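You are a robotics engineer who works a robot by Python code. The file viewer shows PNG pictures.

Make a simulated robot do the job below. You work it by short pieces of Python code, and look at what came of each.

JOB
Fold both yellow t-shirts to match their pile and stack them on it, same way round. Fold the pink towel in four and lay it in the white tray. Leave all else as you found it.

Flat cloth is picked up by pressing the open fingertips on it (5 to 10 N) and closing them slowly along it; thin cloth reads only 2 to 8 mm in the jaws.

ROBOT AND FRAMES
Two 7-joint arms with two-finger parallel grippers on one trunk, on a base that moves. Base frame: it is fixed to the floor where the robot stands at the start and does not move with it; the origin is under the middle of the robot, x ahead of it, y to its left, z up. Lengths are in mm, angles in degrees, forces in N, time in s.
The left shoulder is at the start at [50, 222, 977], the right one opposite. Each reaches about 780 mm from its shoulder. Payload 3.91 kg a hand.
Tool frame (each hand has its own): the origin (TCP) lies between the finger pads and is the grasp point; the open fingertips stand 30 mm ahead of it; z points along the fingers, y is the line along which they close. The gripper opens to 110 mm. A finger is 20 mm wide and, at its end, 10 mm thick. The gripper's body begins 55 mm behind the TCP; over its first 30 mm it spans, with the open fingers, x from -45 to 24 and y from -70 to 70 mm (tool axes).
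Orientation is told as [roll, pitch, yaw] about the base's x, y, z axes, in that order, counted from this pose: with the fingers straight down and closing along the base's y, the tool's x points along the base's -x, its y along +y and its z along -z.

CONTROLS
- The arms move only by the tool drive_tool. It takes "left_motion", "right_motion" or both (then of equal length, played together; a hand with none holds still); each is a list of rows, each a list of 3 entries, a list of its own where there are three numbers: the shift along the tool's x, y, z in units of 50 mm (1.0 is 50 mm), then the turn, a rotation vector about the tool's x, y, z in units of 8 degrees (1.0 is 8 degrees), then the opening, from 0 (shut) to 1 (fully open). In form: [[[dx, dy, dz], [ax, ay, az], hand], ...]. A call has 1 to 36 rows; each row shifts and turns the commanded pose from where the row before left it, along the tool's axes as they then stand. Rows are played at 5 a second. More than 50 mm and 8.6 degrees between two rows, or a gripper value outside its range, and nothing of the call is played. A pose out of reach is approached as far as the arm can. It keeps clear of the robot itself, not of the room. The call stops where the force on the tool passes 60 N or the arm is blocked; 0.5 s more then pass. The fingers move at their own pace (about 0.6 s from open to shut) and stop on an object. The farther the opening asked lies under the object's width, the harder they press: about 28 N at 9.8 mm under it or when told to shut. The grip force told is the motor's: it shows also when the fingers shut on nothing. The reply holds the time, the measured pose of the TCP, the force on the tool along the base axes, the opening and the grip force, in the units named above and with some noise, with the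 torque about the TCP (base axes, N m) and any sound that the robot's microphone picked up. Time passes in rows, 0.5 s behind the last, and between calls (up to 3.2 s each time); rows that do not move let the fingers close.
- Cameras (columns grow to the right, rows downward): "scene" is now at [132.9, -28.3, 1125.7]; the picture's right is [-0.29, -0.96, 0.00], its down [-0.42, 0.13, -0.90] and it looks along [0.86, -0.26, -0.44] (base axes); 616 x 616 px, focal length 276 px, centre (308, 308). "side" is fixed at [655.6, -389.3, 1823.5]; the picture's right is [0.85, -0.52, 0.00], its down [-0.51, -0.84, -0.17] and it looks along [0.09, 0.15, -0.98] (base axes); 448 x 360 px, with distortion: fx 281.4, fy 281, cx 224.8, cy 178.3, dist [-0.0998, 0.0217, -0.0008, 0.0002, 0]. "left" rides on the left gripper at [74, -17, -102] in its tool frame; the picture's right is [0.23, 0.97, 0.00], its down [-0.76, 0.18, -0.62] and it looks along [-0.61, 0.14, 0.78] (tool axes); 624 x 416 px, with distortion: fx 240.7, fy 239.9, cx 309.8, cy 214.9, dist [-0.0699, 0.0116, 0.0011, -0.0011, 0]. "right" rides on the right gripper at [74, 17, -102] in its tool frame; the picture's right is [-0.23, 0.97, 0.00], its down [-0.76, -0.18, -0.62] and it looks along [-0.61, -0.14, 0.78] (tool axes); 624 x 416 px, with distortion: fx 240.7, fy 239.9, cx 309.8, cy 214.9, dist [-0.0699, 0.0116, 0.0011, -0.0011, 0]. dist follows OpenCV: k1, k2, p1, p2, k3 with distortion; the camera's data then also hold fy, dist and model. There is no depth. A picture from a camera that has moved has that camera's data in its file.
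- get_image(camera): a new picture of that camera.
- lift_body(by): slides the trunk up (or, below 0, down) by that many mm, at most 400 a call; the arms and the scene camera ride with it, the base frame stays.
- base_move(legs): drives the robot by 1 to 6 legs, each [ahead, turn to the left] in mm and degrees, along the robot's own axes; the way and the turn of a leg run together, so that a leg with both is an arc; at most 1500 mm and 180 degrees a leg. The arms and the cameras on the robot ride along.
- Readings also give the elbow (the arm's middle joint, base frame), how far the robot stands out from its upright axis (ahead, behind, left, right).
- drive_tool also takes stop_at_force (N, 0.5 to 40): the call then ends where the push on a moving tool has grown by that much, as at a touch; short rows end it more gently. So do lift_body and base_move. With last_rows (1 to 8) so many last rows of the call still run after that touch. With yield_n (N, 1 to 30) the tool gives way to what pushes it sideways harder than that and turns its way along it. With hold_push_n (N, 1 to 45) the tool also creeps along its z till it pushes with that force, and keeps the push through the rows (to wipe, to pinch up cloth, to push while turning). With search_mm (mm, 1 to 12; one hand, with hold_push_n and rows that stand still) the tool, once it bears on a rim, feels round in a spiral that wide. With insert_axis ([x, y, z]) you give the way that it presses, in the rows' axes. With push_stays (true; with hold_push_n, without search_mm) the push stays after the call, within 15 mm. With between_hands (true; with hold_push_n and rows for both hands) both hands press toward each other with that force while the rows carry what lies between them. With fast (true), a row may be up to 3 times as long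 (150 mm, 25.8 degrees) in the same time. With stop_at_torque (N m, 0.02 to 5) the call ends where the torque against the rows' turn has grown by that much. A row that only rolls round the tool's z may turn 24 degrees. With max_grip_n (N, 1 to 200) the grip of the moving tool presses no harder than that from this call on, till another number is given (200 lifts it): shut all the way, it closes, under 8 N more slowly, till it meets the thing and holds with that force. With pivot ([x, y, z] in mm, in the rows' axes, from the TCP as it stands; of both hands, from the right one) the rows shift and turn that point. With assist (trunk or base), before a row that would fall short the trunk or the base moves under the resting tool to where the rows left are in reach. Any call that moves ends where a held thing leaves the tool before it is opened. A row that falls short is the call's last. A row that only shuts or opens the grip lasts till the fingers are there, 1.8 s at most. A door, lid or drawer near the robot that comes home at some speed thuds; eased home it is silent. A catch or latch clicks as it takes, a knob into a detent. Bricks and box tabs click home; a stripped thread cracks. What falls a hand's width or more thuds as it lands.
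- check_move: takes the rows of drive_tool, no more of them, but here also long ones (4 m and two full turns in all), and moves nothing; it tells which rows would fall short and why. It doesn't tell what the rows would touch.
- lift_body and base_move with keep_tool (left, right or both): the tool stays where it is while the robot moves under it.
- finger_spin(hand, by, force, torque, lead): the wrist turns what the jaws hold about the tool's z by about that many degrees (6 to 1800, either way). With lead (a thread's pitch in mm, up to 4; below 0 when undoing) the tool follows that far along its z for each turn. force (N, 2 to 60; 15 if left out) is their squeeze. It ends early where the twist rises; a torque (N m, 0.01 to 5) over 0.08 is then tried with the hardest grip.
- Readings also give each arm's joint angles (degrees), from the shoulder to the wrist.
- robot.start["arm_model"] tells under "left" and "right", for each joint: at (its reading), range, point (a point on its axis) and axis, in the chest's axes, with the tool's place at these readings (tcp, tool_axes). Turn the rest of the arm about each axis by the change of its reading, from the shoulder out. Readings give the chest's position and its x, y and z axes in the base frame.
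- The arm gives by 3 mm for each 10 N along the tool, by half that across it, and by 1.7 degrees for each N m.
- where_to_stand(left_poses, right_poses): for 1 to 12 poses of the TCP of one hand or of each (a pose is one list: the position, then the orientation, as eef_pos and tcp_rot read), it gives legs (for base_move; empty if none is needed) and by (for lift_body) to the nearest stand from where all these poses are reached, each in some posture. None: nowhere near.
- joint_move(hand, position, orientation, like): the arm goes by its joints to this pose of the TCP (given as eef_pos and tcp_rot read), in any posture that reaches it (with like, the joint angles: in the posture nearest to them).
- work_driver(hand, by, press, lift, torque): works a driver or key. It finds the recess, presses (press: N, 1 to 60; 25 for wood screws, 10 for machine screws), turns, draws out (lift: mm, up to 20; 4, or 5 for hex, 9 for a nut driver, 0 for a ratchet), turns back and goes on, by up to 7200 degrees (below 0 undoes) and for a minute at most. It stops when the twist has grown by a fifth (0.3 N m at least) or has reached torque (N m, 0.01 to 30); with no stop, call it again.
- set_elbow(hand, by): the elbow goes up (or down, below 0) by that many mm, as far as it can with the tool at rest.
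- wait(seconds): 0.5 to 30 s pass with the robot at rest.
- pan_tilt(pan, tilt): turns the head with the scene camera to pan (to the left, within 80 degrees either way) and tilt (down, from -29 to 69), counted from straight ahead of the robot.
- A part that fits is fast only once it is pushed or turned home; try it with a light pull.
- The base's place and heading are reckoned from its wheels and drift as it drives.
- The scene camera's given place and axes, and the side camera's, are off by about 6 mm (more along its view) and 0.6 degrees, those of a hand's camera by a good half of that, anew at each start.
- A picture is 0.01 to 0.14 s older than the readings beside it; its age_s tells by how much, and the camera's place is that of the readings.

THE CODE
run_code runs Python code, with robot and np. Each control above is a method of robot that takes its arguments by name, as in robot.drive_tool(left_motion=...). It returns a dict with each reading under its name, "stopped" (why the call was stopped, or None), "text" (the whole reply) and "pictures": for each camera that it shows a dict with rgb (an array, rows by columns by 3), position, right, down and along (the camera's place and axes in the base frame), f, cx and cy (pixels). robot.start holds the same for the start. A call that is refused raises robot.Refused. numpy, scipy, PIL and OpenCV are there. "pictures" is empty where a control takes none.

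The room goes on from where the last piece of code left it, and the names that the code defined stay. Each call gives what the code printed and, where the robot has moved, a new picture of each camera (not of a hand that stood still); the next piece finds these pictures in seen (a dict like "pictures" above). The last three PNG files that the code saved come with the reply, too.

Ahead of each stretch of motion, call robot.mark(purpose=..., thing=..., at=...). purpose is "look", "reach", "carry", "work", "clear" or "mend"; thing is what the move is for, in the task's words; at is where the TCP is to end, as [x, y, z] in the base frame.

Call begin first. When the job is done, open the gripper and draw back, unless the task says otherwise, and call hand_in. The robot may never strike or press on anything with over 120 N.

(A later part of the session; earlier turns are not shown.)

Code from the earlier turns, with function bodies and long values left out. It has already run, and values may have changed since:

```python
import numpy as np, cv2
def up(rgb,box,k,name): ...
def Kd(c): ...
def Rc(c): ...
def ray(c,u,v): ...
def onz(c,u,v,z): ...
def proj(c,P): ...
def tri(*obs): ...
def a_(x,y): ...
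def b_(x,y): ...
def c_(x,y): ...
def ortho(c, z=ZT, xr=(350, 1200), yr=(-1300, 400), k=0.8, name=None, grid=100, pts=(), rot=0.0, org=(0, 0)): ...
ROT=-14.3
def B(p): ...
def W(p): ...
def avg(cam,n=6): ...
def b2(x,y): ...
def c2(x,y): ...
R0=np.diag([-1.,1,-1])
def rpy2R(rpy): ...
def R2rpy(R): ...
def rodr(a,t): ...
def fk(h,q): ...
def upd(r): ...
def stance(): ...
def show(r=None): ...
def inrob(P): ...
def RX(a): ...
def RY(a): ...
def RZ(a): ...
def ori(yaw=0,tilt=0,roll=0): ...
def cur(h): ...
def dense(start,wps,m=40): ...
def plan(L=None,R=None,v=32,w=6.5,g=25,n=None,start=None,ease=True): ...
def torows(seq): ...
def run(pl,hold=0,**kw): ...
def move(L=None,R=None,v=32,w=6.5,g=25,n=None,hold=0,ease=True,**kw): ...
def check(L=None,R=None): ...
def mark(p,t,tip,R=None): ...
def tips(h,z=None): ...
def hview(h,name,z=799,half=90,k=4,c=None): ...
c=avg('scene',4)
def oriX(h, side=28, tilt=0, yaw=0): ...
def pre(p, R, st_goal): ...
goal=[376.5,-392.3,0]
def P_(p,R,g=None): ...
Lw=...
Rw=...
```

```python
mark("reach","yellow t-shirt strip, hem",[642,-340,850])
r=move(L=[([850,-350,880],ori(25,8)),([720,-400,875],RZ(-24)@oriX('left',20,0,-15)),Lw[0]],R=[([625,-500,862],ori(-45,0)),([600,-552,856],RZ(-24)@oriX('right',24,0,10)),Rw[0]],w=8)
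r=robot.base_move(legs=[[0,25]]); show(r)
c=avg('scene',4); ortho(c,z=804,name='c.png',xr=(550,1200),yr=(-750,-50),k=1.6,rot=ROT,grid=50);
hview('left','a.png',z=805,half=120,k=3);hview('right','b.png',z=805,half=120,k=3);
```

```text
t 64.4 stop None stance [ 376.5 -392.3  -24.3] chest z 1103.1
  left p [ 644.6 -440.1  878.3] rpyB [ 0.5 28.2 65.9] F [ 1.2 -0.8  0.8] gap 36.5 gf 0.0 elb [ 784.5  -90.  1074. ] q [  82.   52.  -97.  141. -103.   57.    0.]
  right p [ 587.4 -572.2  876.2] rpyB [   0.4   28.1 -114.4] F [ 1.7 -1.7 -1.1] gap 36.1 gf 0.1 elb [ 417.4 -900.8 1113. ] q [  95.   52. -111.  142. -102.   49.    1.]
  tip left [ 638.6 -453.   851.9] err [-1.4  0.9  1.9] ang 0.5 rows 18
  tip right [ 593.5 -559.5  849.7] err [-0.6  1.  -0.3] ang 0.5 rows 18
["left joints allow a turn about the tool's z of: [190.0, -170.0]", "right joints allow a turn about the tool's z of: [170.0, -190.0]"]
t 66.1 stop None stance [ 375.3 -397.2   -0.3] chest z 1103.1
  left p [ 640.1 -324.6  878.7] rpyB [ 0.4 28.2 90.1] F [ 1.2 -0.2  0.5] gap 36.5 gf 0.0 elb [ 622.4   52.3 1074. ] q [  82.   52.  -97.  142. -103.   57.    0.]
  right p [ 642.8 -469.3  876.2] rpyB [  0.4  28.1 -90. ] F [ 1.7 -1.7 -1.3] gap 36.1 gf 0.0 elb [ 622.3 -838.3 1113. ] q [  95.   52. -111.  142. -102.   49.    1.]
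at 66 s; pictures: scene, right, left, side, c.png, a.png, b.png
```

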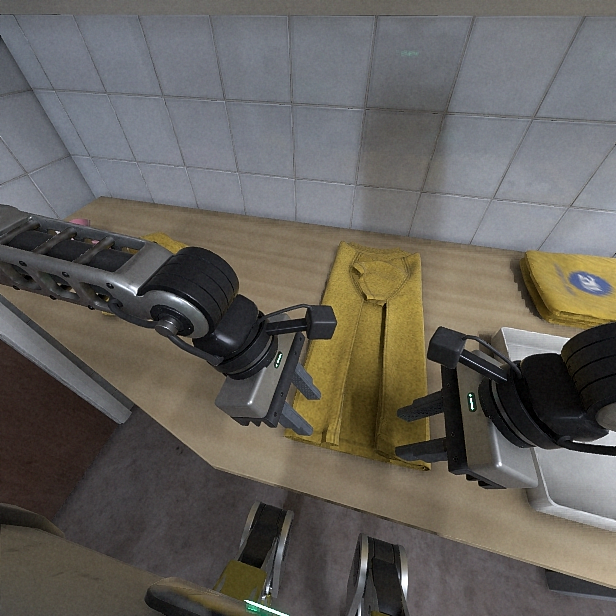

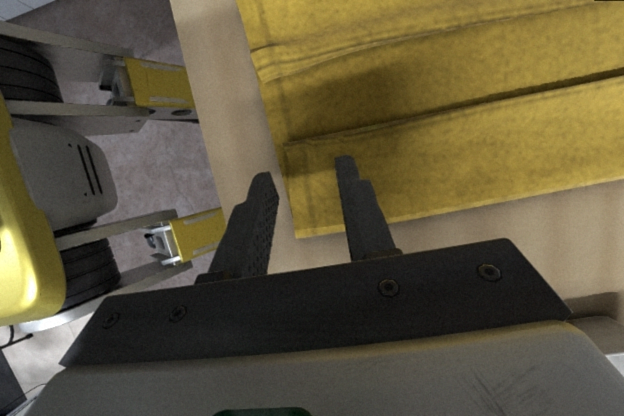

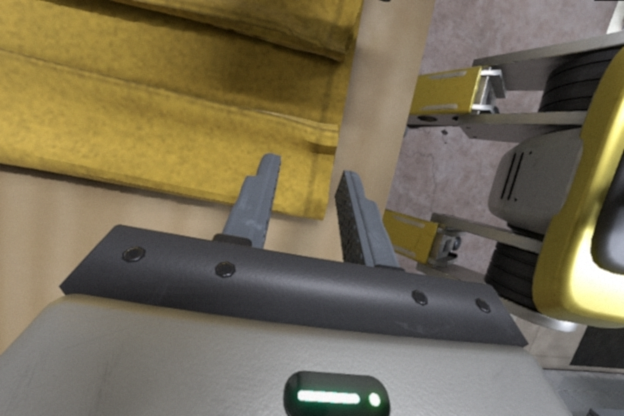

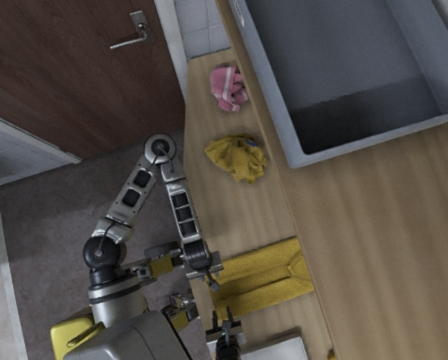

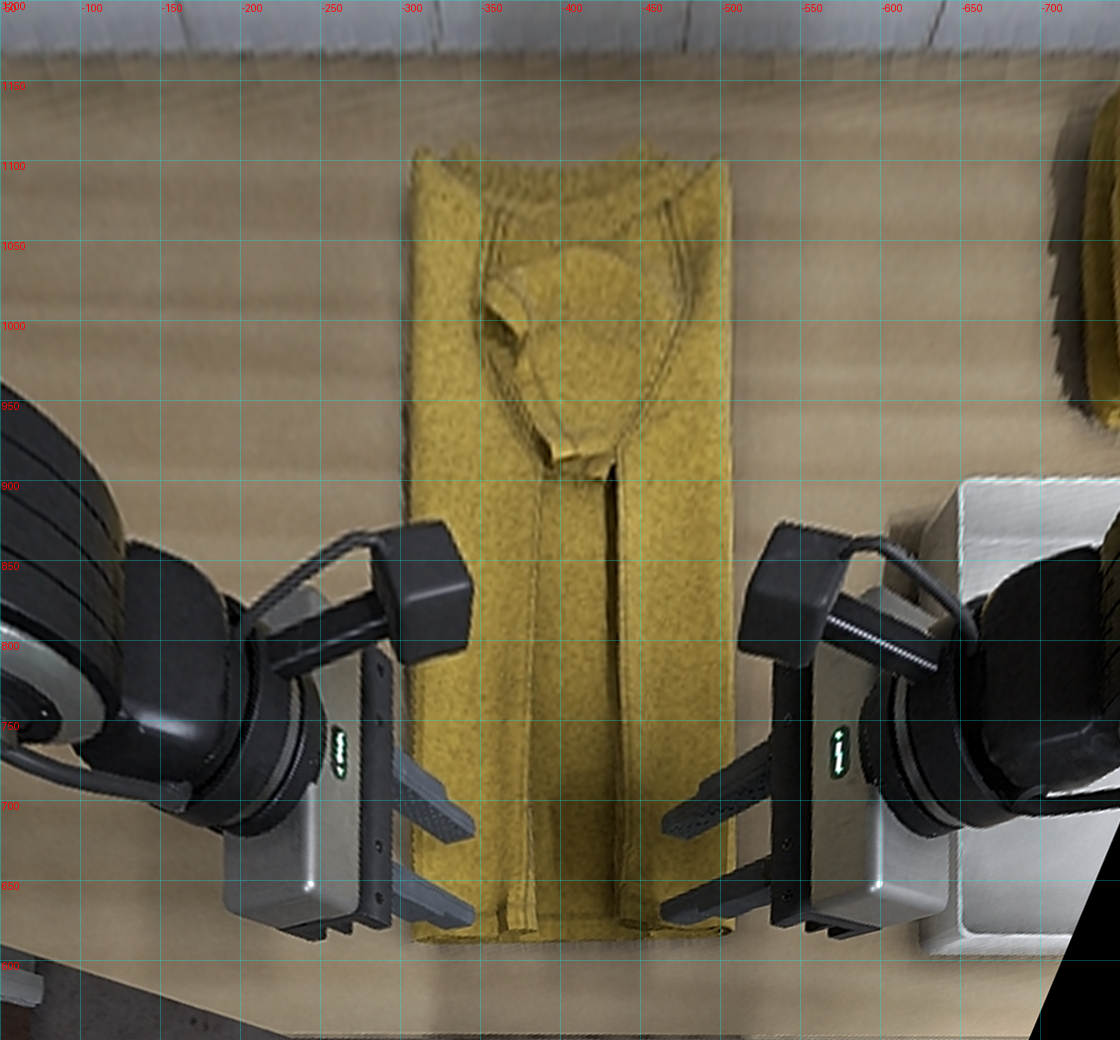

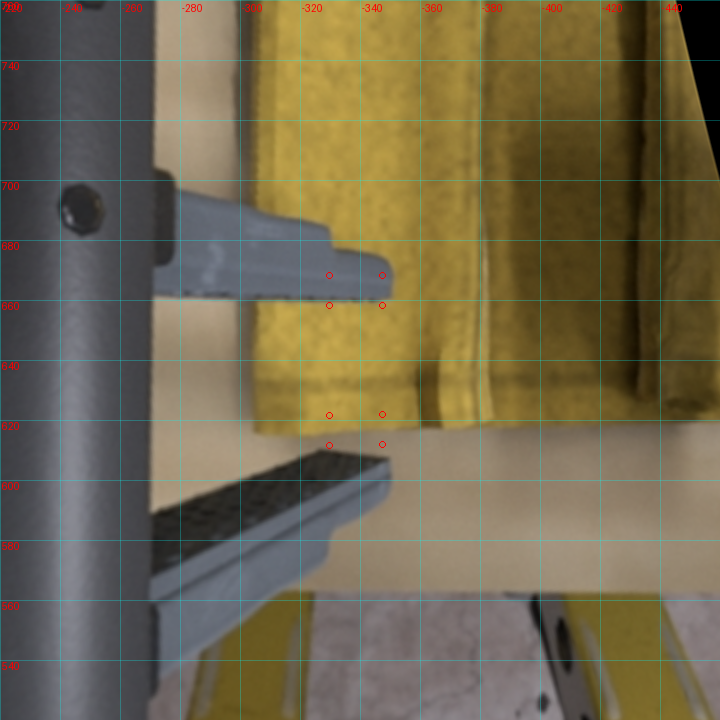

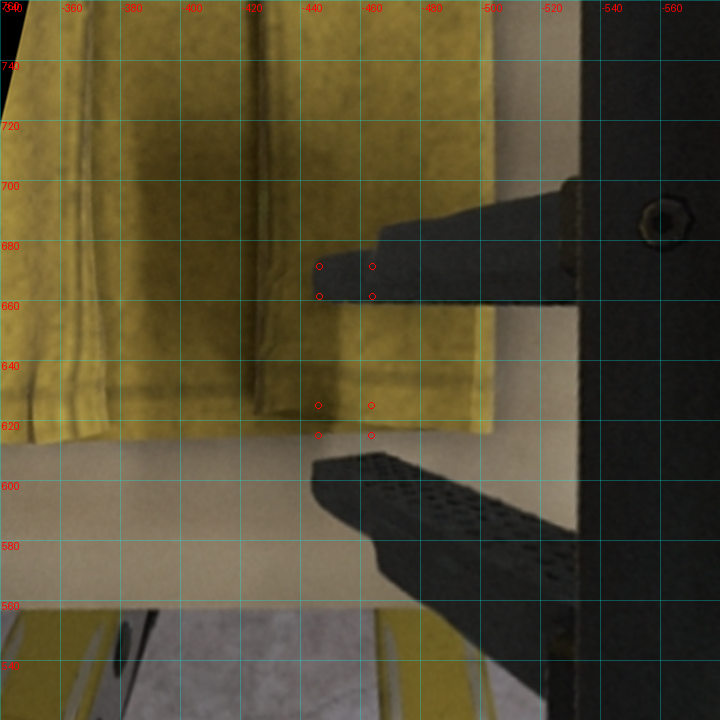

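```python
for z in (700,750,800,850,900): print(z,B(onz(seen['left'],534,290,z)),B(onz(seen['left'],575,160,z)),B(onz(seen['right'],66,285,z)),B(onz(seen['left'],600,320,z)))
mark("work","yellow t-shirt strip, pinch hem",[662,-349,810])
r=move(L=[([644,-348,816],oriX('left'),40)],R=[([645,-462,816],oriX('right'),40)],v=16)
r=move(L=[([644,-347,812],)],R=[([645,-463,812],)],n=1,hold=4,hold_push_n=7)
pl_,pr_=cur('left')[0],cur('right')[0]
r=move(L=[(pl_+[19,0,0],None,0)],R=[(pr_+[19,0,0],None,0)],n=8,ease=False,hold=3,hold_push_n=7)
up(avg('left',2)['rgb'],(180,20,460,260),4,'a.png');up(avg('right',2)['rgb'],(160,20,440,260),4,'b.png')
c=avg('scene',4); ortho(c,z=801,name='c.png',xr=(550,1200),yr=(-750,-50),k=1.6,rot=ROT,grid=50);
```

```text
700 [ 207.7 -230.5  700. ] [ 219.  -449.8  700. ] [ 193.7 -545.4  700. ] [  17.4 -188.5  700. ]
750 [ 281.7 -248.6  750. ] [ 291.2 -431.9  750. ] [ 271.2 -530.   750. ] [ 122.7 -213.5  750. ]
800 [ 355.8 -266.7  800. ] [ 363.3 -414.   800. ] [ 348.8 -514.6  800. ] [ 228.1 -238.6  800. ]
850 [ 429.8 -284.9  850. ] [ 435.5 -396.   850. ] [ 426.4 -499.2  850. ] [ 333.4 -263.6  850. ]
900 [ 503.9 -303.   900. ] [ 507.7 -378.1  900. ] [ 504.  -483.8  900. ] [ 438.7 -288.6  900. ]
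t 67.2 stop None stance [ 375.3 -397.2   -0.3] chest z 1103.1
  left p [ 643.7 -334.2  842.3] rpyB [-0.1 28.1 89.8] F [2.3 1.2 2.1] gap 39.3 gf 0.0 elb [ 630.4   41.  1051. ] q [  77.   49. -100.  138. -112.   55.    1.]
  right p [ 644.8 -475.9  842.2] rpyB [ -0.1  28.  -90.2] F [ 0.9 -1.1  0.2] gap 39.1 gf 0.1 elb [ 620.6 -839.7 1094. ] q [  90.   52. -114.  139. -108.   46.   -1.]
  tip left [ 643.7 -348.3  815.8] err [-0.3 -0.3 -0.2] ang 0.2 rows 4
  tip right [ 644.8 -461.8  815.7] err [-0.2  0.2 -0.3] ang 0.2 rows 4
["left joints allow a turn about the tool's z of: [210.0, -180.0]", "right joints allow a turn about the tool's z of: [180.0, -190.0]"]
t 68.7 stop None stance [ 375.3 -397.2   -0.3] chest z 1103.2
  left p [ 644.5 -333.7  836.2] rpyB [-0.1 28.1 89.8] F [1.9 1.1 3.4] gap 39.3 gf 0.1 elb [ 630.4   41.  1048. ] q [  76.   49. -101.  137. -113.   55.    1.]
  right p [ 645.  -475.2  835.6] rpyB [  0.   28.  -90.1] F [ 0.5 -2.1  5.6] gap 39.1 gf 0.0 elb [ 621.6 -839.5 1090. ] q [  88.   52. -114.  138. -110.   46.   -1.]
  tip left [ 644.5 -347.9  809.7] err [ 0.5 -0.9 -2.3] ang 0.0 rows 5
  tip right [ 645.  -461.1  809.1] err [-0.   1.9 -2.9] ang 0.1 rows 5
['left_mean force: [1.57, 0.36, 2.01]', 'right_mean force: [-0.35, -1.97, 3.49]', "left joints allow a turn about the tool's z of: [210.0, -180.0]", "right joints allow a turn about the tool's z of: [180.0, -190.0]"]
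t 71.1 stop None stance [ 375.3 -397.2   -0.3] chest z 1103.1
  left p [ 661.8 -336.1  835.3] rpyB [-0.1 28.4 89.7] F [-2.7  0.1  7.3] gap 7.6 gf 3.9 elb [ 633.3   37.6 1049. ] q [  76.   48. -100.  134. -110.   54.   -3.]
  right p [ 663.2 -473.2  835.3] rpyB [ -0.   28.4 -89.7] F [-2.8 -3.   5.6] gap 6.5 gf 5.0 elb [ 625.6 -835.4 1091. ] q [  89.   51. -114.  134. -105.   45.   -6.]
  tip left [ 661.8 -350.4  808.9] err [-1.7 -2.5 -0.8] ang 0.3 rows 11
  tip right [ 663.2 -459.   808.9] err [-0.8  2.2 -0.2] ang 0.6 rows 11
['left_mean force: [-2.6, 0.79, 7.35]', 'right_mean force: [-3.43, -2.15, 5.85]', "left joints allow a turn about the tool's z of: [200.0, -180.0]", "right joints allow a turn about the tool's z of: [180.0, -180.0]"]
at 71 s; pictures: scene, right, left, side, a.png, b.png, c.png
```

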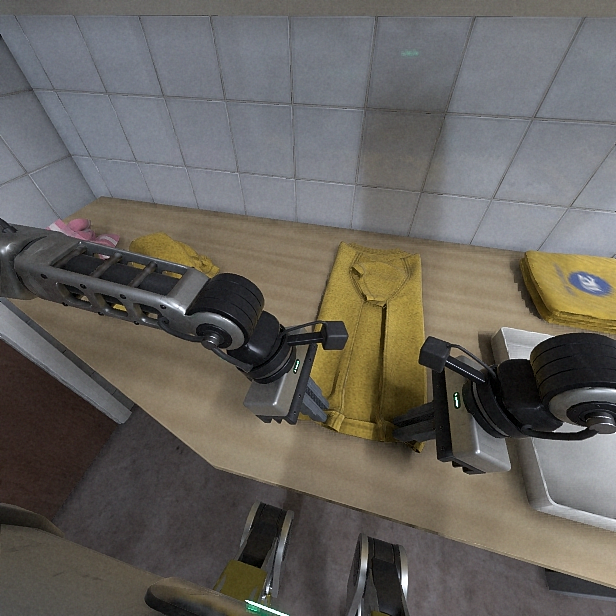

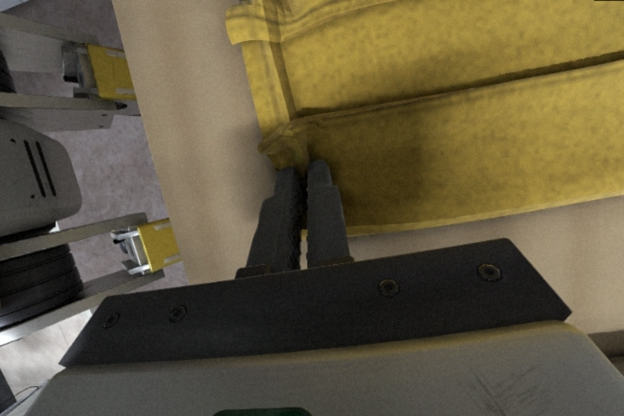

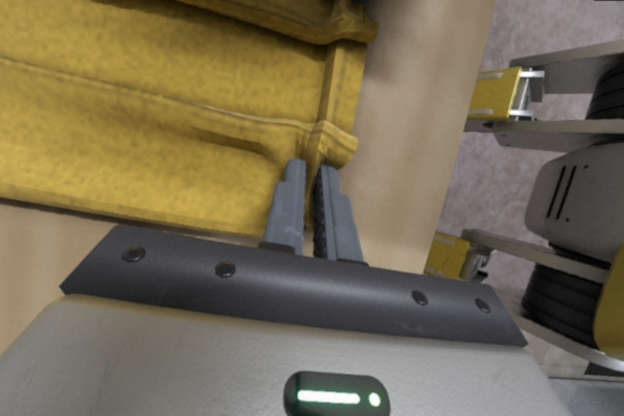

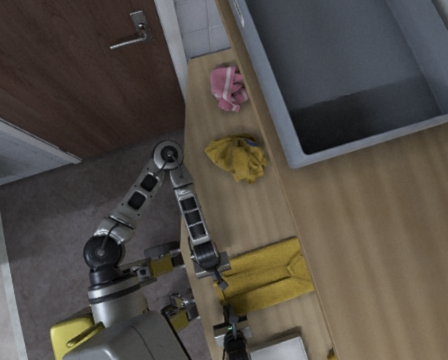

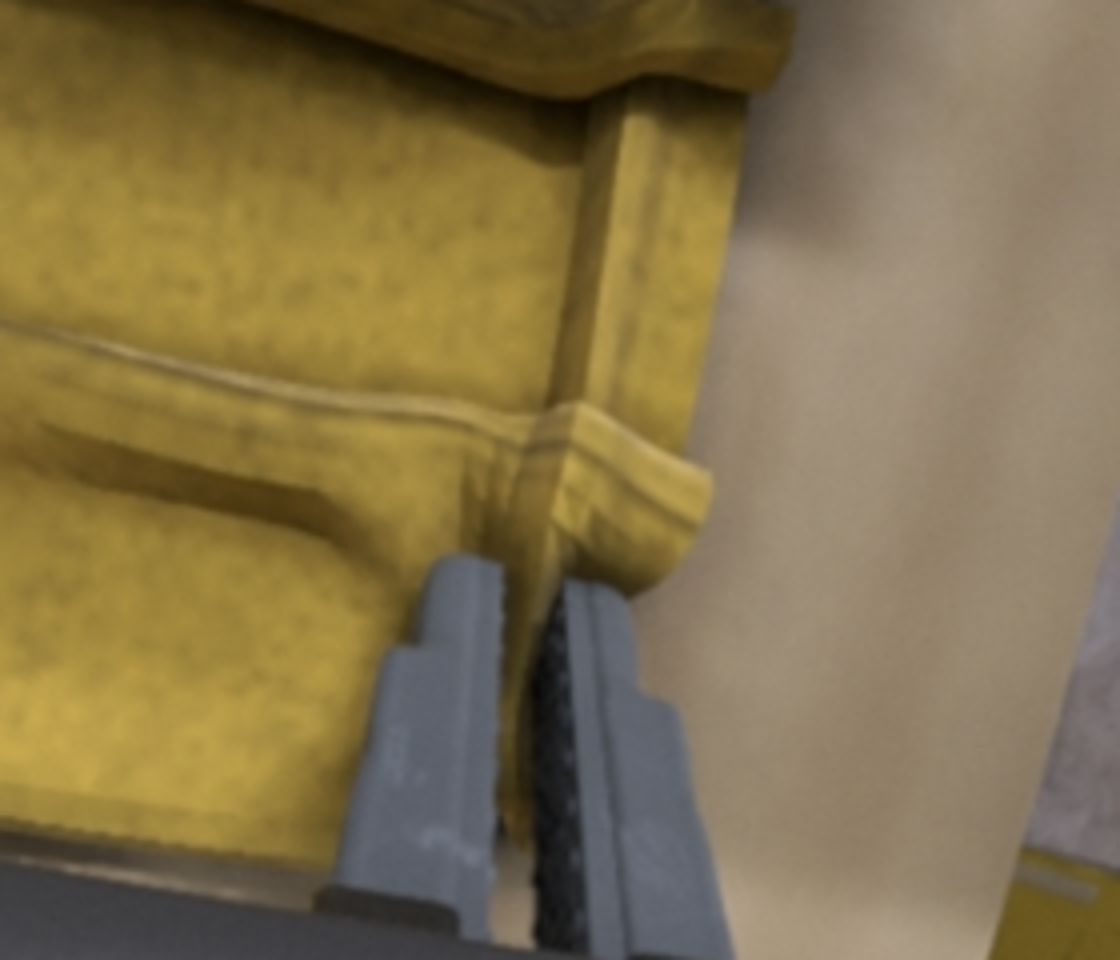

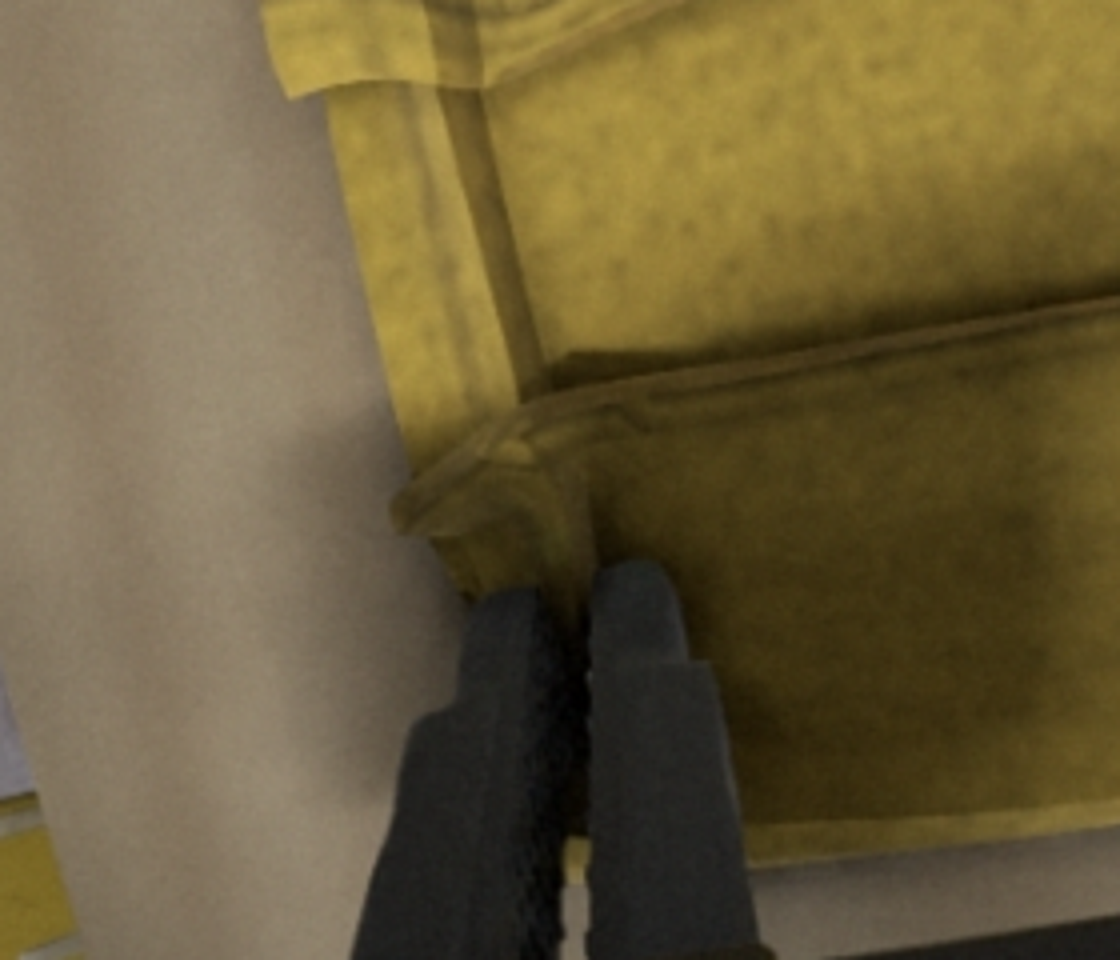

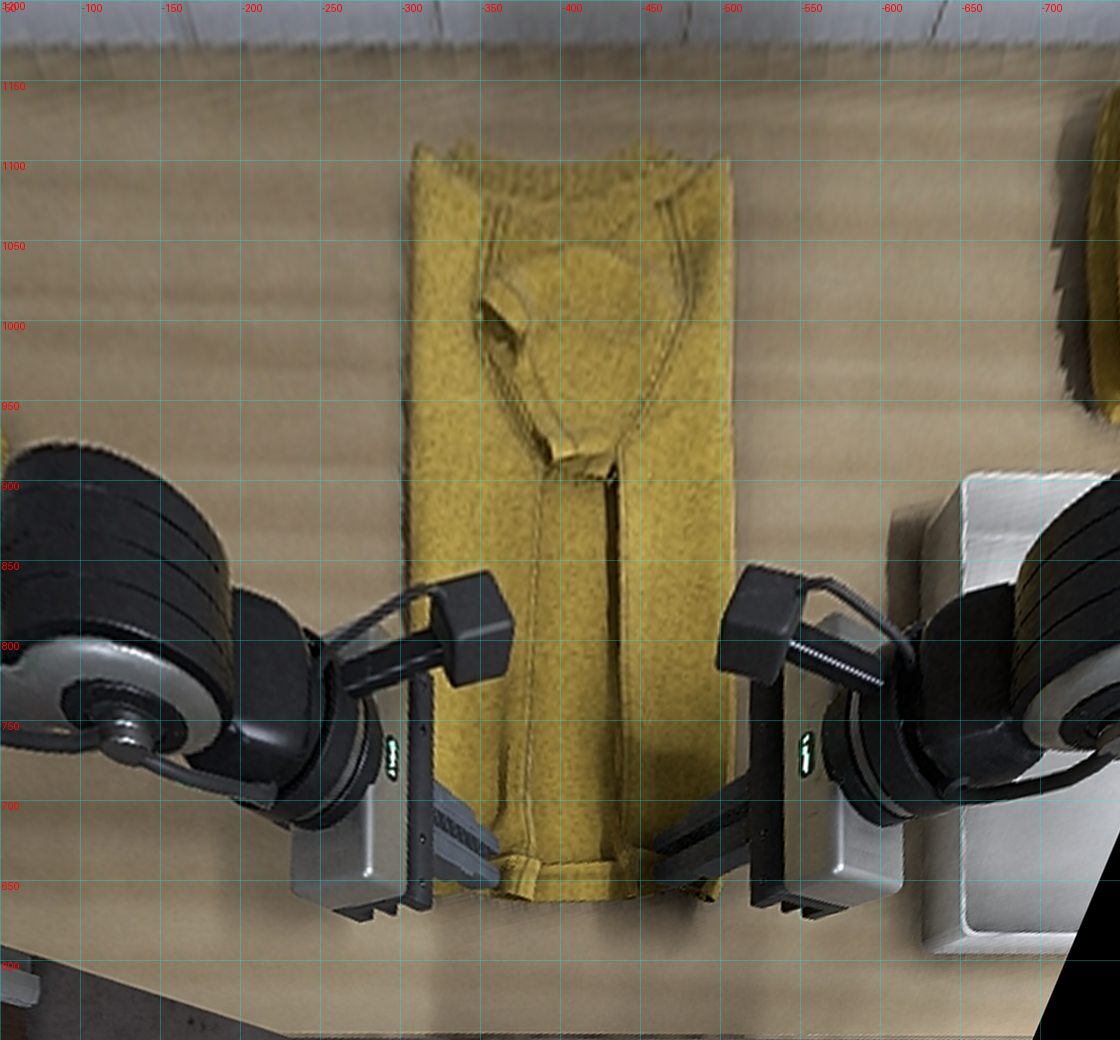

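```python
mark("work","yellow t-shirt strip, fold hem to collar",[1060,-349,826])
def both(pts,y=(-350.4,-459),side=28):
    L=[([x,y[0],z],oriX('left',side,t))+tuple(g) for x,z,t,*g in pts]; R=[([x,y[1],z],oriX('right',side,t))+tuple(g) for x,z,t,*g in pts]
    return L,R
r=move(*both([(675,845,0),(735,910,0),(825,950,0)]),v=28)
r=robot.base_move(legs=[[60,0]]); show(r)
c=avg('scene',4); ortho(c,z=801,name='c.png',xr=(550,1200),yr=(-750,-50),k=1.6,rot=ROT,grid=50);
```

```text
t 73.6 stop None stance [ 375.3 -397.2   -0.3] chest z 1104.0
  left p [ 826.8 -336.   973.1] rpyB [ 0.2 27.5 90.2] F [-0.1  0.8 -0.6] gap 4.2 gf 28.2 elb [ 674.    -4.7 1115. ] q [ 92.  38. -86.  99. -74.  71. -30.]
  right p [ 825.9 -473.7  974.1] rpyB [  0.1  27.9 -90.1] F [-0.9 -2.6 -2. ] gap 6.1 gf 4.2 elb [ 657.3 -797.3 1147. ] q [101.  41. -97. 100. -66.  65. -35.]
  tip left [ 826.8 -349.8  946.5] err [ 1.8  0.6 -3.5] ang 0.5 rows 10
  tip right [ 826.  -459.6  947.6] err [ 1.  -0.6 -2.4] ang 0.2 rows 10
["left joints allow a turn about the tool's z of: [140.0, -240.0]", "right joints allow a turn about the tool's z of: [240.0, -140.0]"]
t 74.8 stop None stance [ 433.3 -398.2   -0.3] chest z 1104.0
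  left p [ 885.2 -336.5  973. ] rpyB [ 0.2 27.5 90.2] F [ 1.8 -0.2 -0.6] gap 4.2 gf 28.0 elb [ 733.    -5.1 1114.9] q [ 92.  38. -86.  99. -74.  71. -30.]
  right p [ 884.6 -473.5  973.4] rpyB [  0.1  27.4 -90.1] F [ 0.7 -2.5 -1.8] gap 6.1 gf 3.9 elb [ 717.  -796.6 1148. ] q [101.  41. -98. 100. -67.  65. -35.]
at 75 s; pictures: scene, right, left, side, c.png
```

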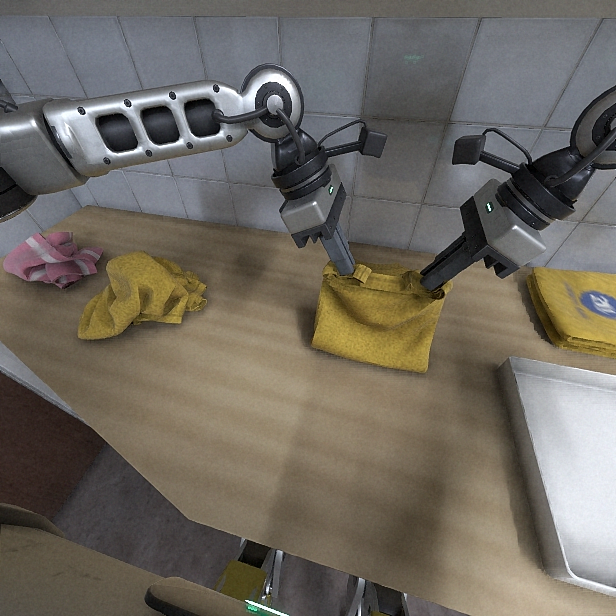

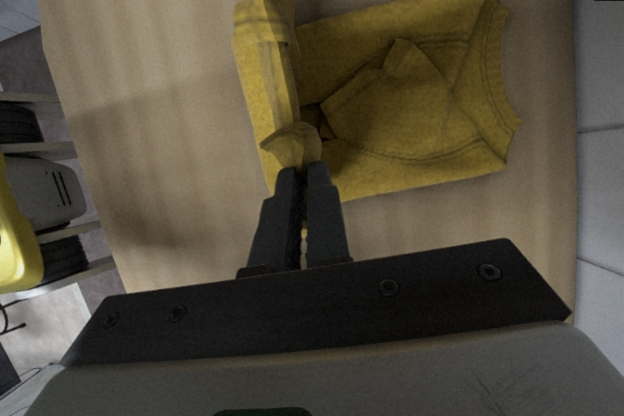

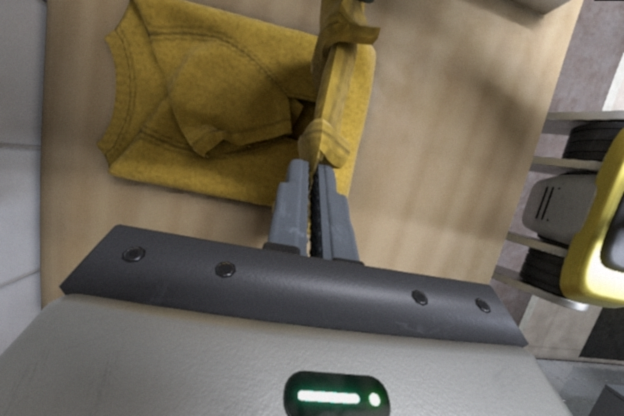

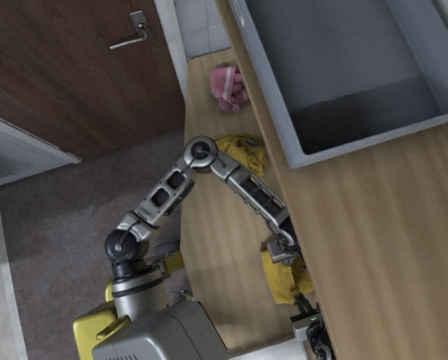

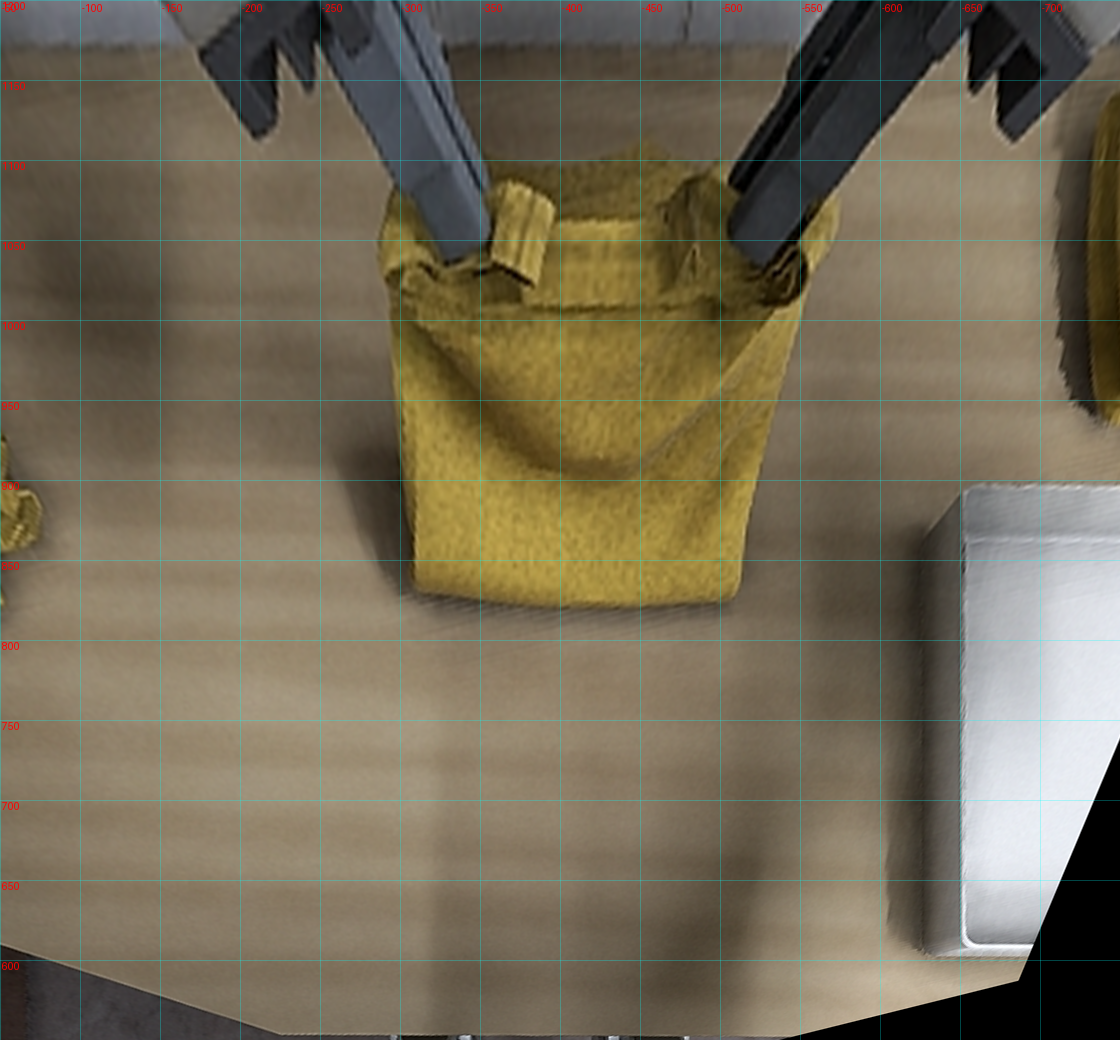

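```python
L_,R_=both([(970,925,2),(1030,875,5),(1062,828,6)],y=(-349,-458))
L2,R2=both([(1120,822,28)],y=(-349,-458))
check(L_+L2,R_+R2)
r=move(L_,R_,v=26)
c=avg('scene',4); ortho(c,z=812,name='c.png',xr=(750,1200),yr=(-600,-200),k=2.5,rot=ROT,grid=50);
hview('left','a.png',z=812,half=120,k=3);hview('right','b.png',z=812,half=120,k=3);
```

```text
every row is in reach
t 77.6 stop None stance [ 433.5 -398.3   -0.3] chest z 1104.0
  left p [1059.1 -335.2  855. ] rpyB [-6.9 27.7 86.8] F [0.2 0.9 0.5] gap 4.2 gf 28.5 elb [ 777.2 -134.2 1053. ] q [ 80.  11. -84.  38. -75.  68. -71.]
  right p [1059.3 -471.3  855.2] rpyB [  6.8  27.9 -86.8] F [ 1.  -2.7  0.4] gap 6.1 gf 4.2 elb [ 776.  -663.9 1065. ] q [ 83.  13. -93.  38. -66.  66. -74.]
  tip left [1061.9 -349.2  828.6] err [-0.1 -0.2  0.6] ang 0.2 rows 10
  tip right [1062.1 -457.2  828.9] err [0.1 0.8 0.9] ang 0.1 rows 10
["left joints allow a turn about the tool's z of: [100.0, -250.0]", "right joints allow a turn about the tool's z of: [250.0, -100.0]"]
at 79 s; pictures: scene, right, left, side, c.png, a.png, b.png
```

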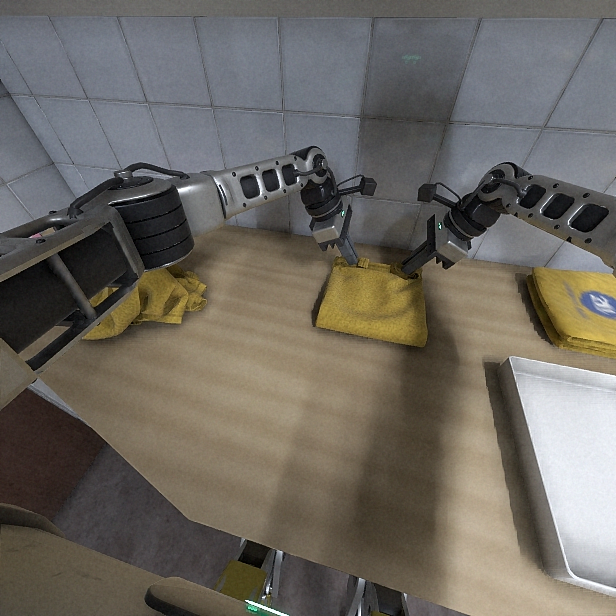

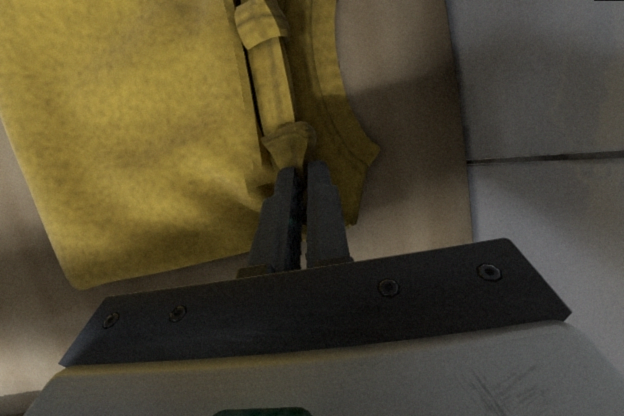

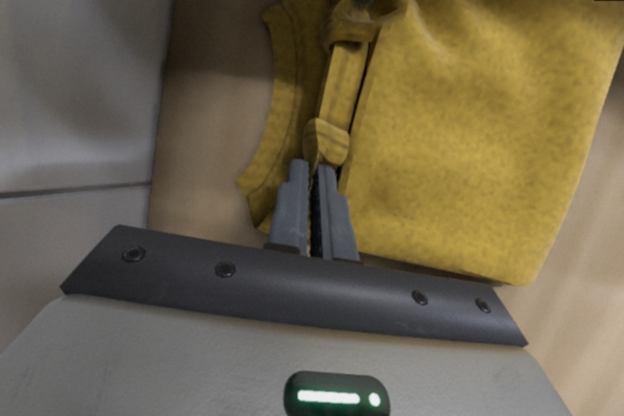

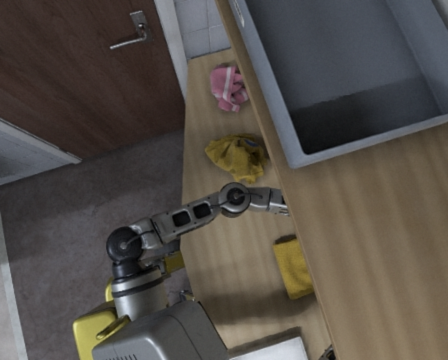

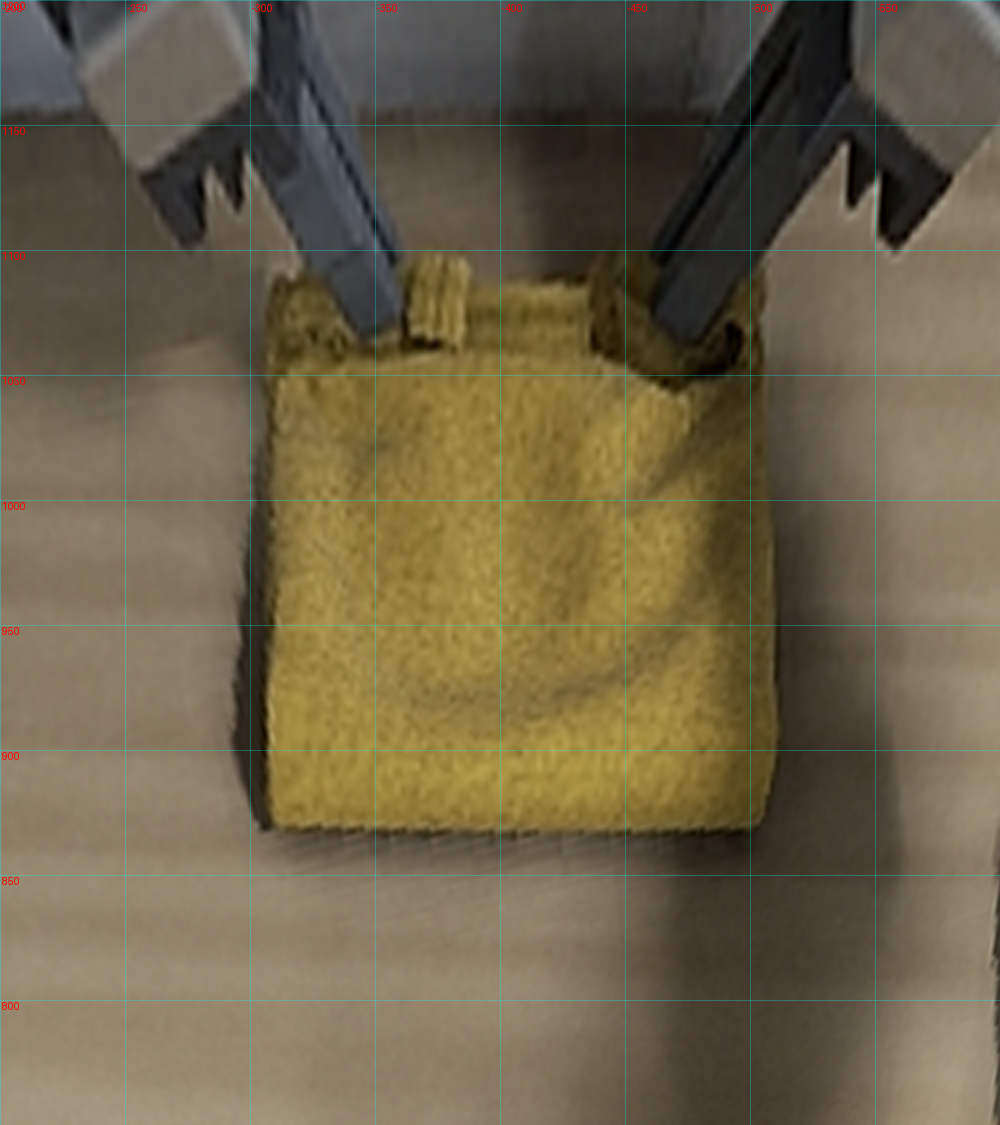

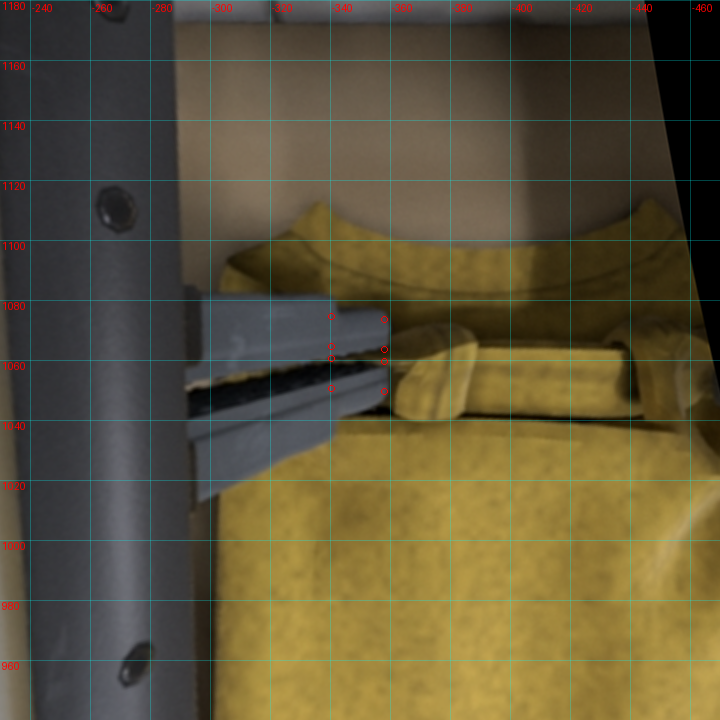

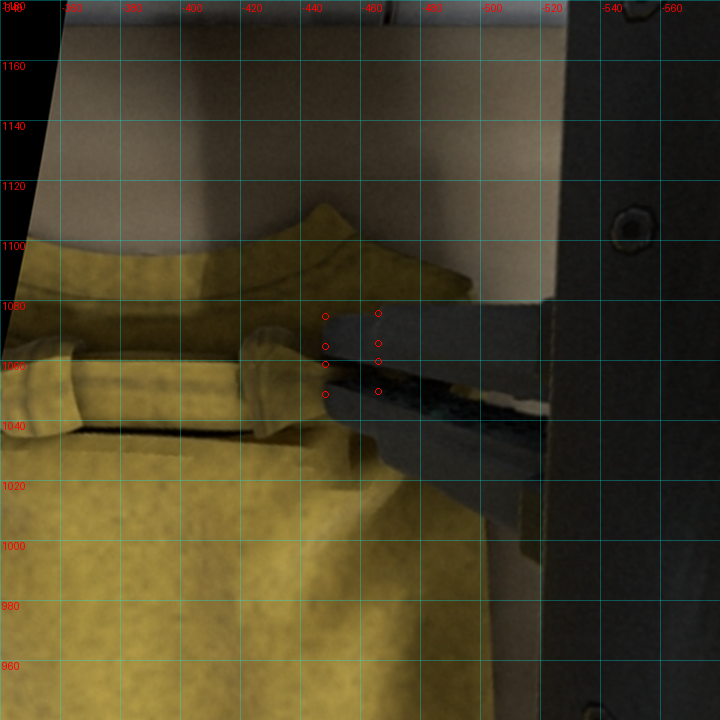

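```python
def low(R,g): return min((R[:,0]*sx+R[:,1]*sy)[2] for sx in (10,-10) for sy in (g/2+10,-g/2-10))
def at(x,y,zlow,R,g): return ([x,y,zlow-low(R,g)],R,g)
def both2(pts,y=(-349,-458),side=28):
    return [[at(x,yy,z,oriX(h,side,t),g) for x,z,t,g in pts] for h,yy in (('left',y[0]),('right',y[1]))]
mark("clear","yellow t-shirt, folded",[1090,-349,880])
L_,R_=both2([(1056,824,6,24),(1049,822,6,42),(1058,819,8,40),(1088,818,16,32),(1118,818,26,26),(1095,865,22,30)])
r=move(L_,R_,v=16,g=14)
c=avg('scene',4); ortho(c,z=815,name='c.png',xr=(750,1200),yr=(-600,-200),k=2.5,rot=ROT,grid=50);
hview('left','a.png',z=812,half=120,k=3);hview('right','b.png',z=812,half=120,k=3);
```

```text
t 82.4 stop None stance [ 433.6 -398.2   -0.3] chest z 1102.6
  left p [1085.2 -334.2  902.8] rpyB [-24.4  26.1  78.9] F [ 2.7  0.6 -1.3] gap 30.0 gf 0.1 elb [ 773.4  -99.  1070. ] q [ 83.  18. -85.  52. -82.  56. -66.]
  right p [1085.2 -473.2  902.9] rpyB [ 24.9  25.4 -78.6] F [-0.1 -2.  -3.5] gap 29.8 gf 0.0 elb [ 769.6 -699.6 1092. ] q [ 88.  20. -97.  53. -71.  51. -69.]
  tip left [1095.  -348.4  878.3] err [ 0.   0.6 -0.5] ang 0.4 rows 12
  tip right [1095.3 -459.3  878.3] err [ 0.3 -1.3 -0.4] ang 0.5 rows 12
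["left joints allow a turn about the tool's z of: [100.0, -240.0]", "right joints allow a turn about the tool's z of: [260.0, -100.0]"]
at 83 s; pictures: scene, right, left, side, c.png, a.png, b.png
```

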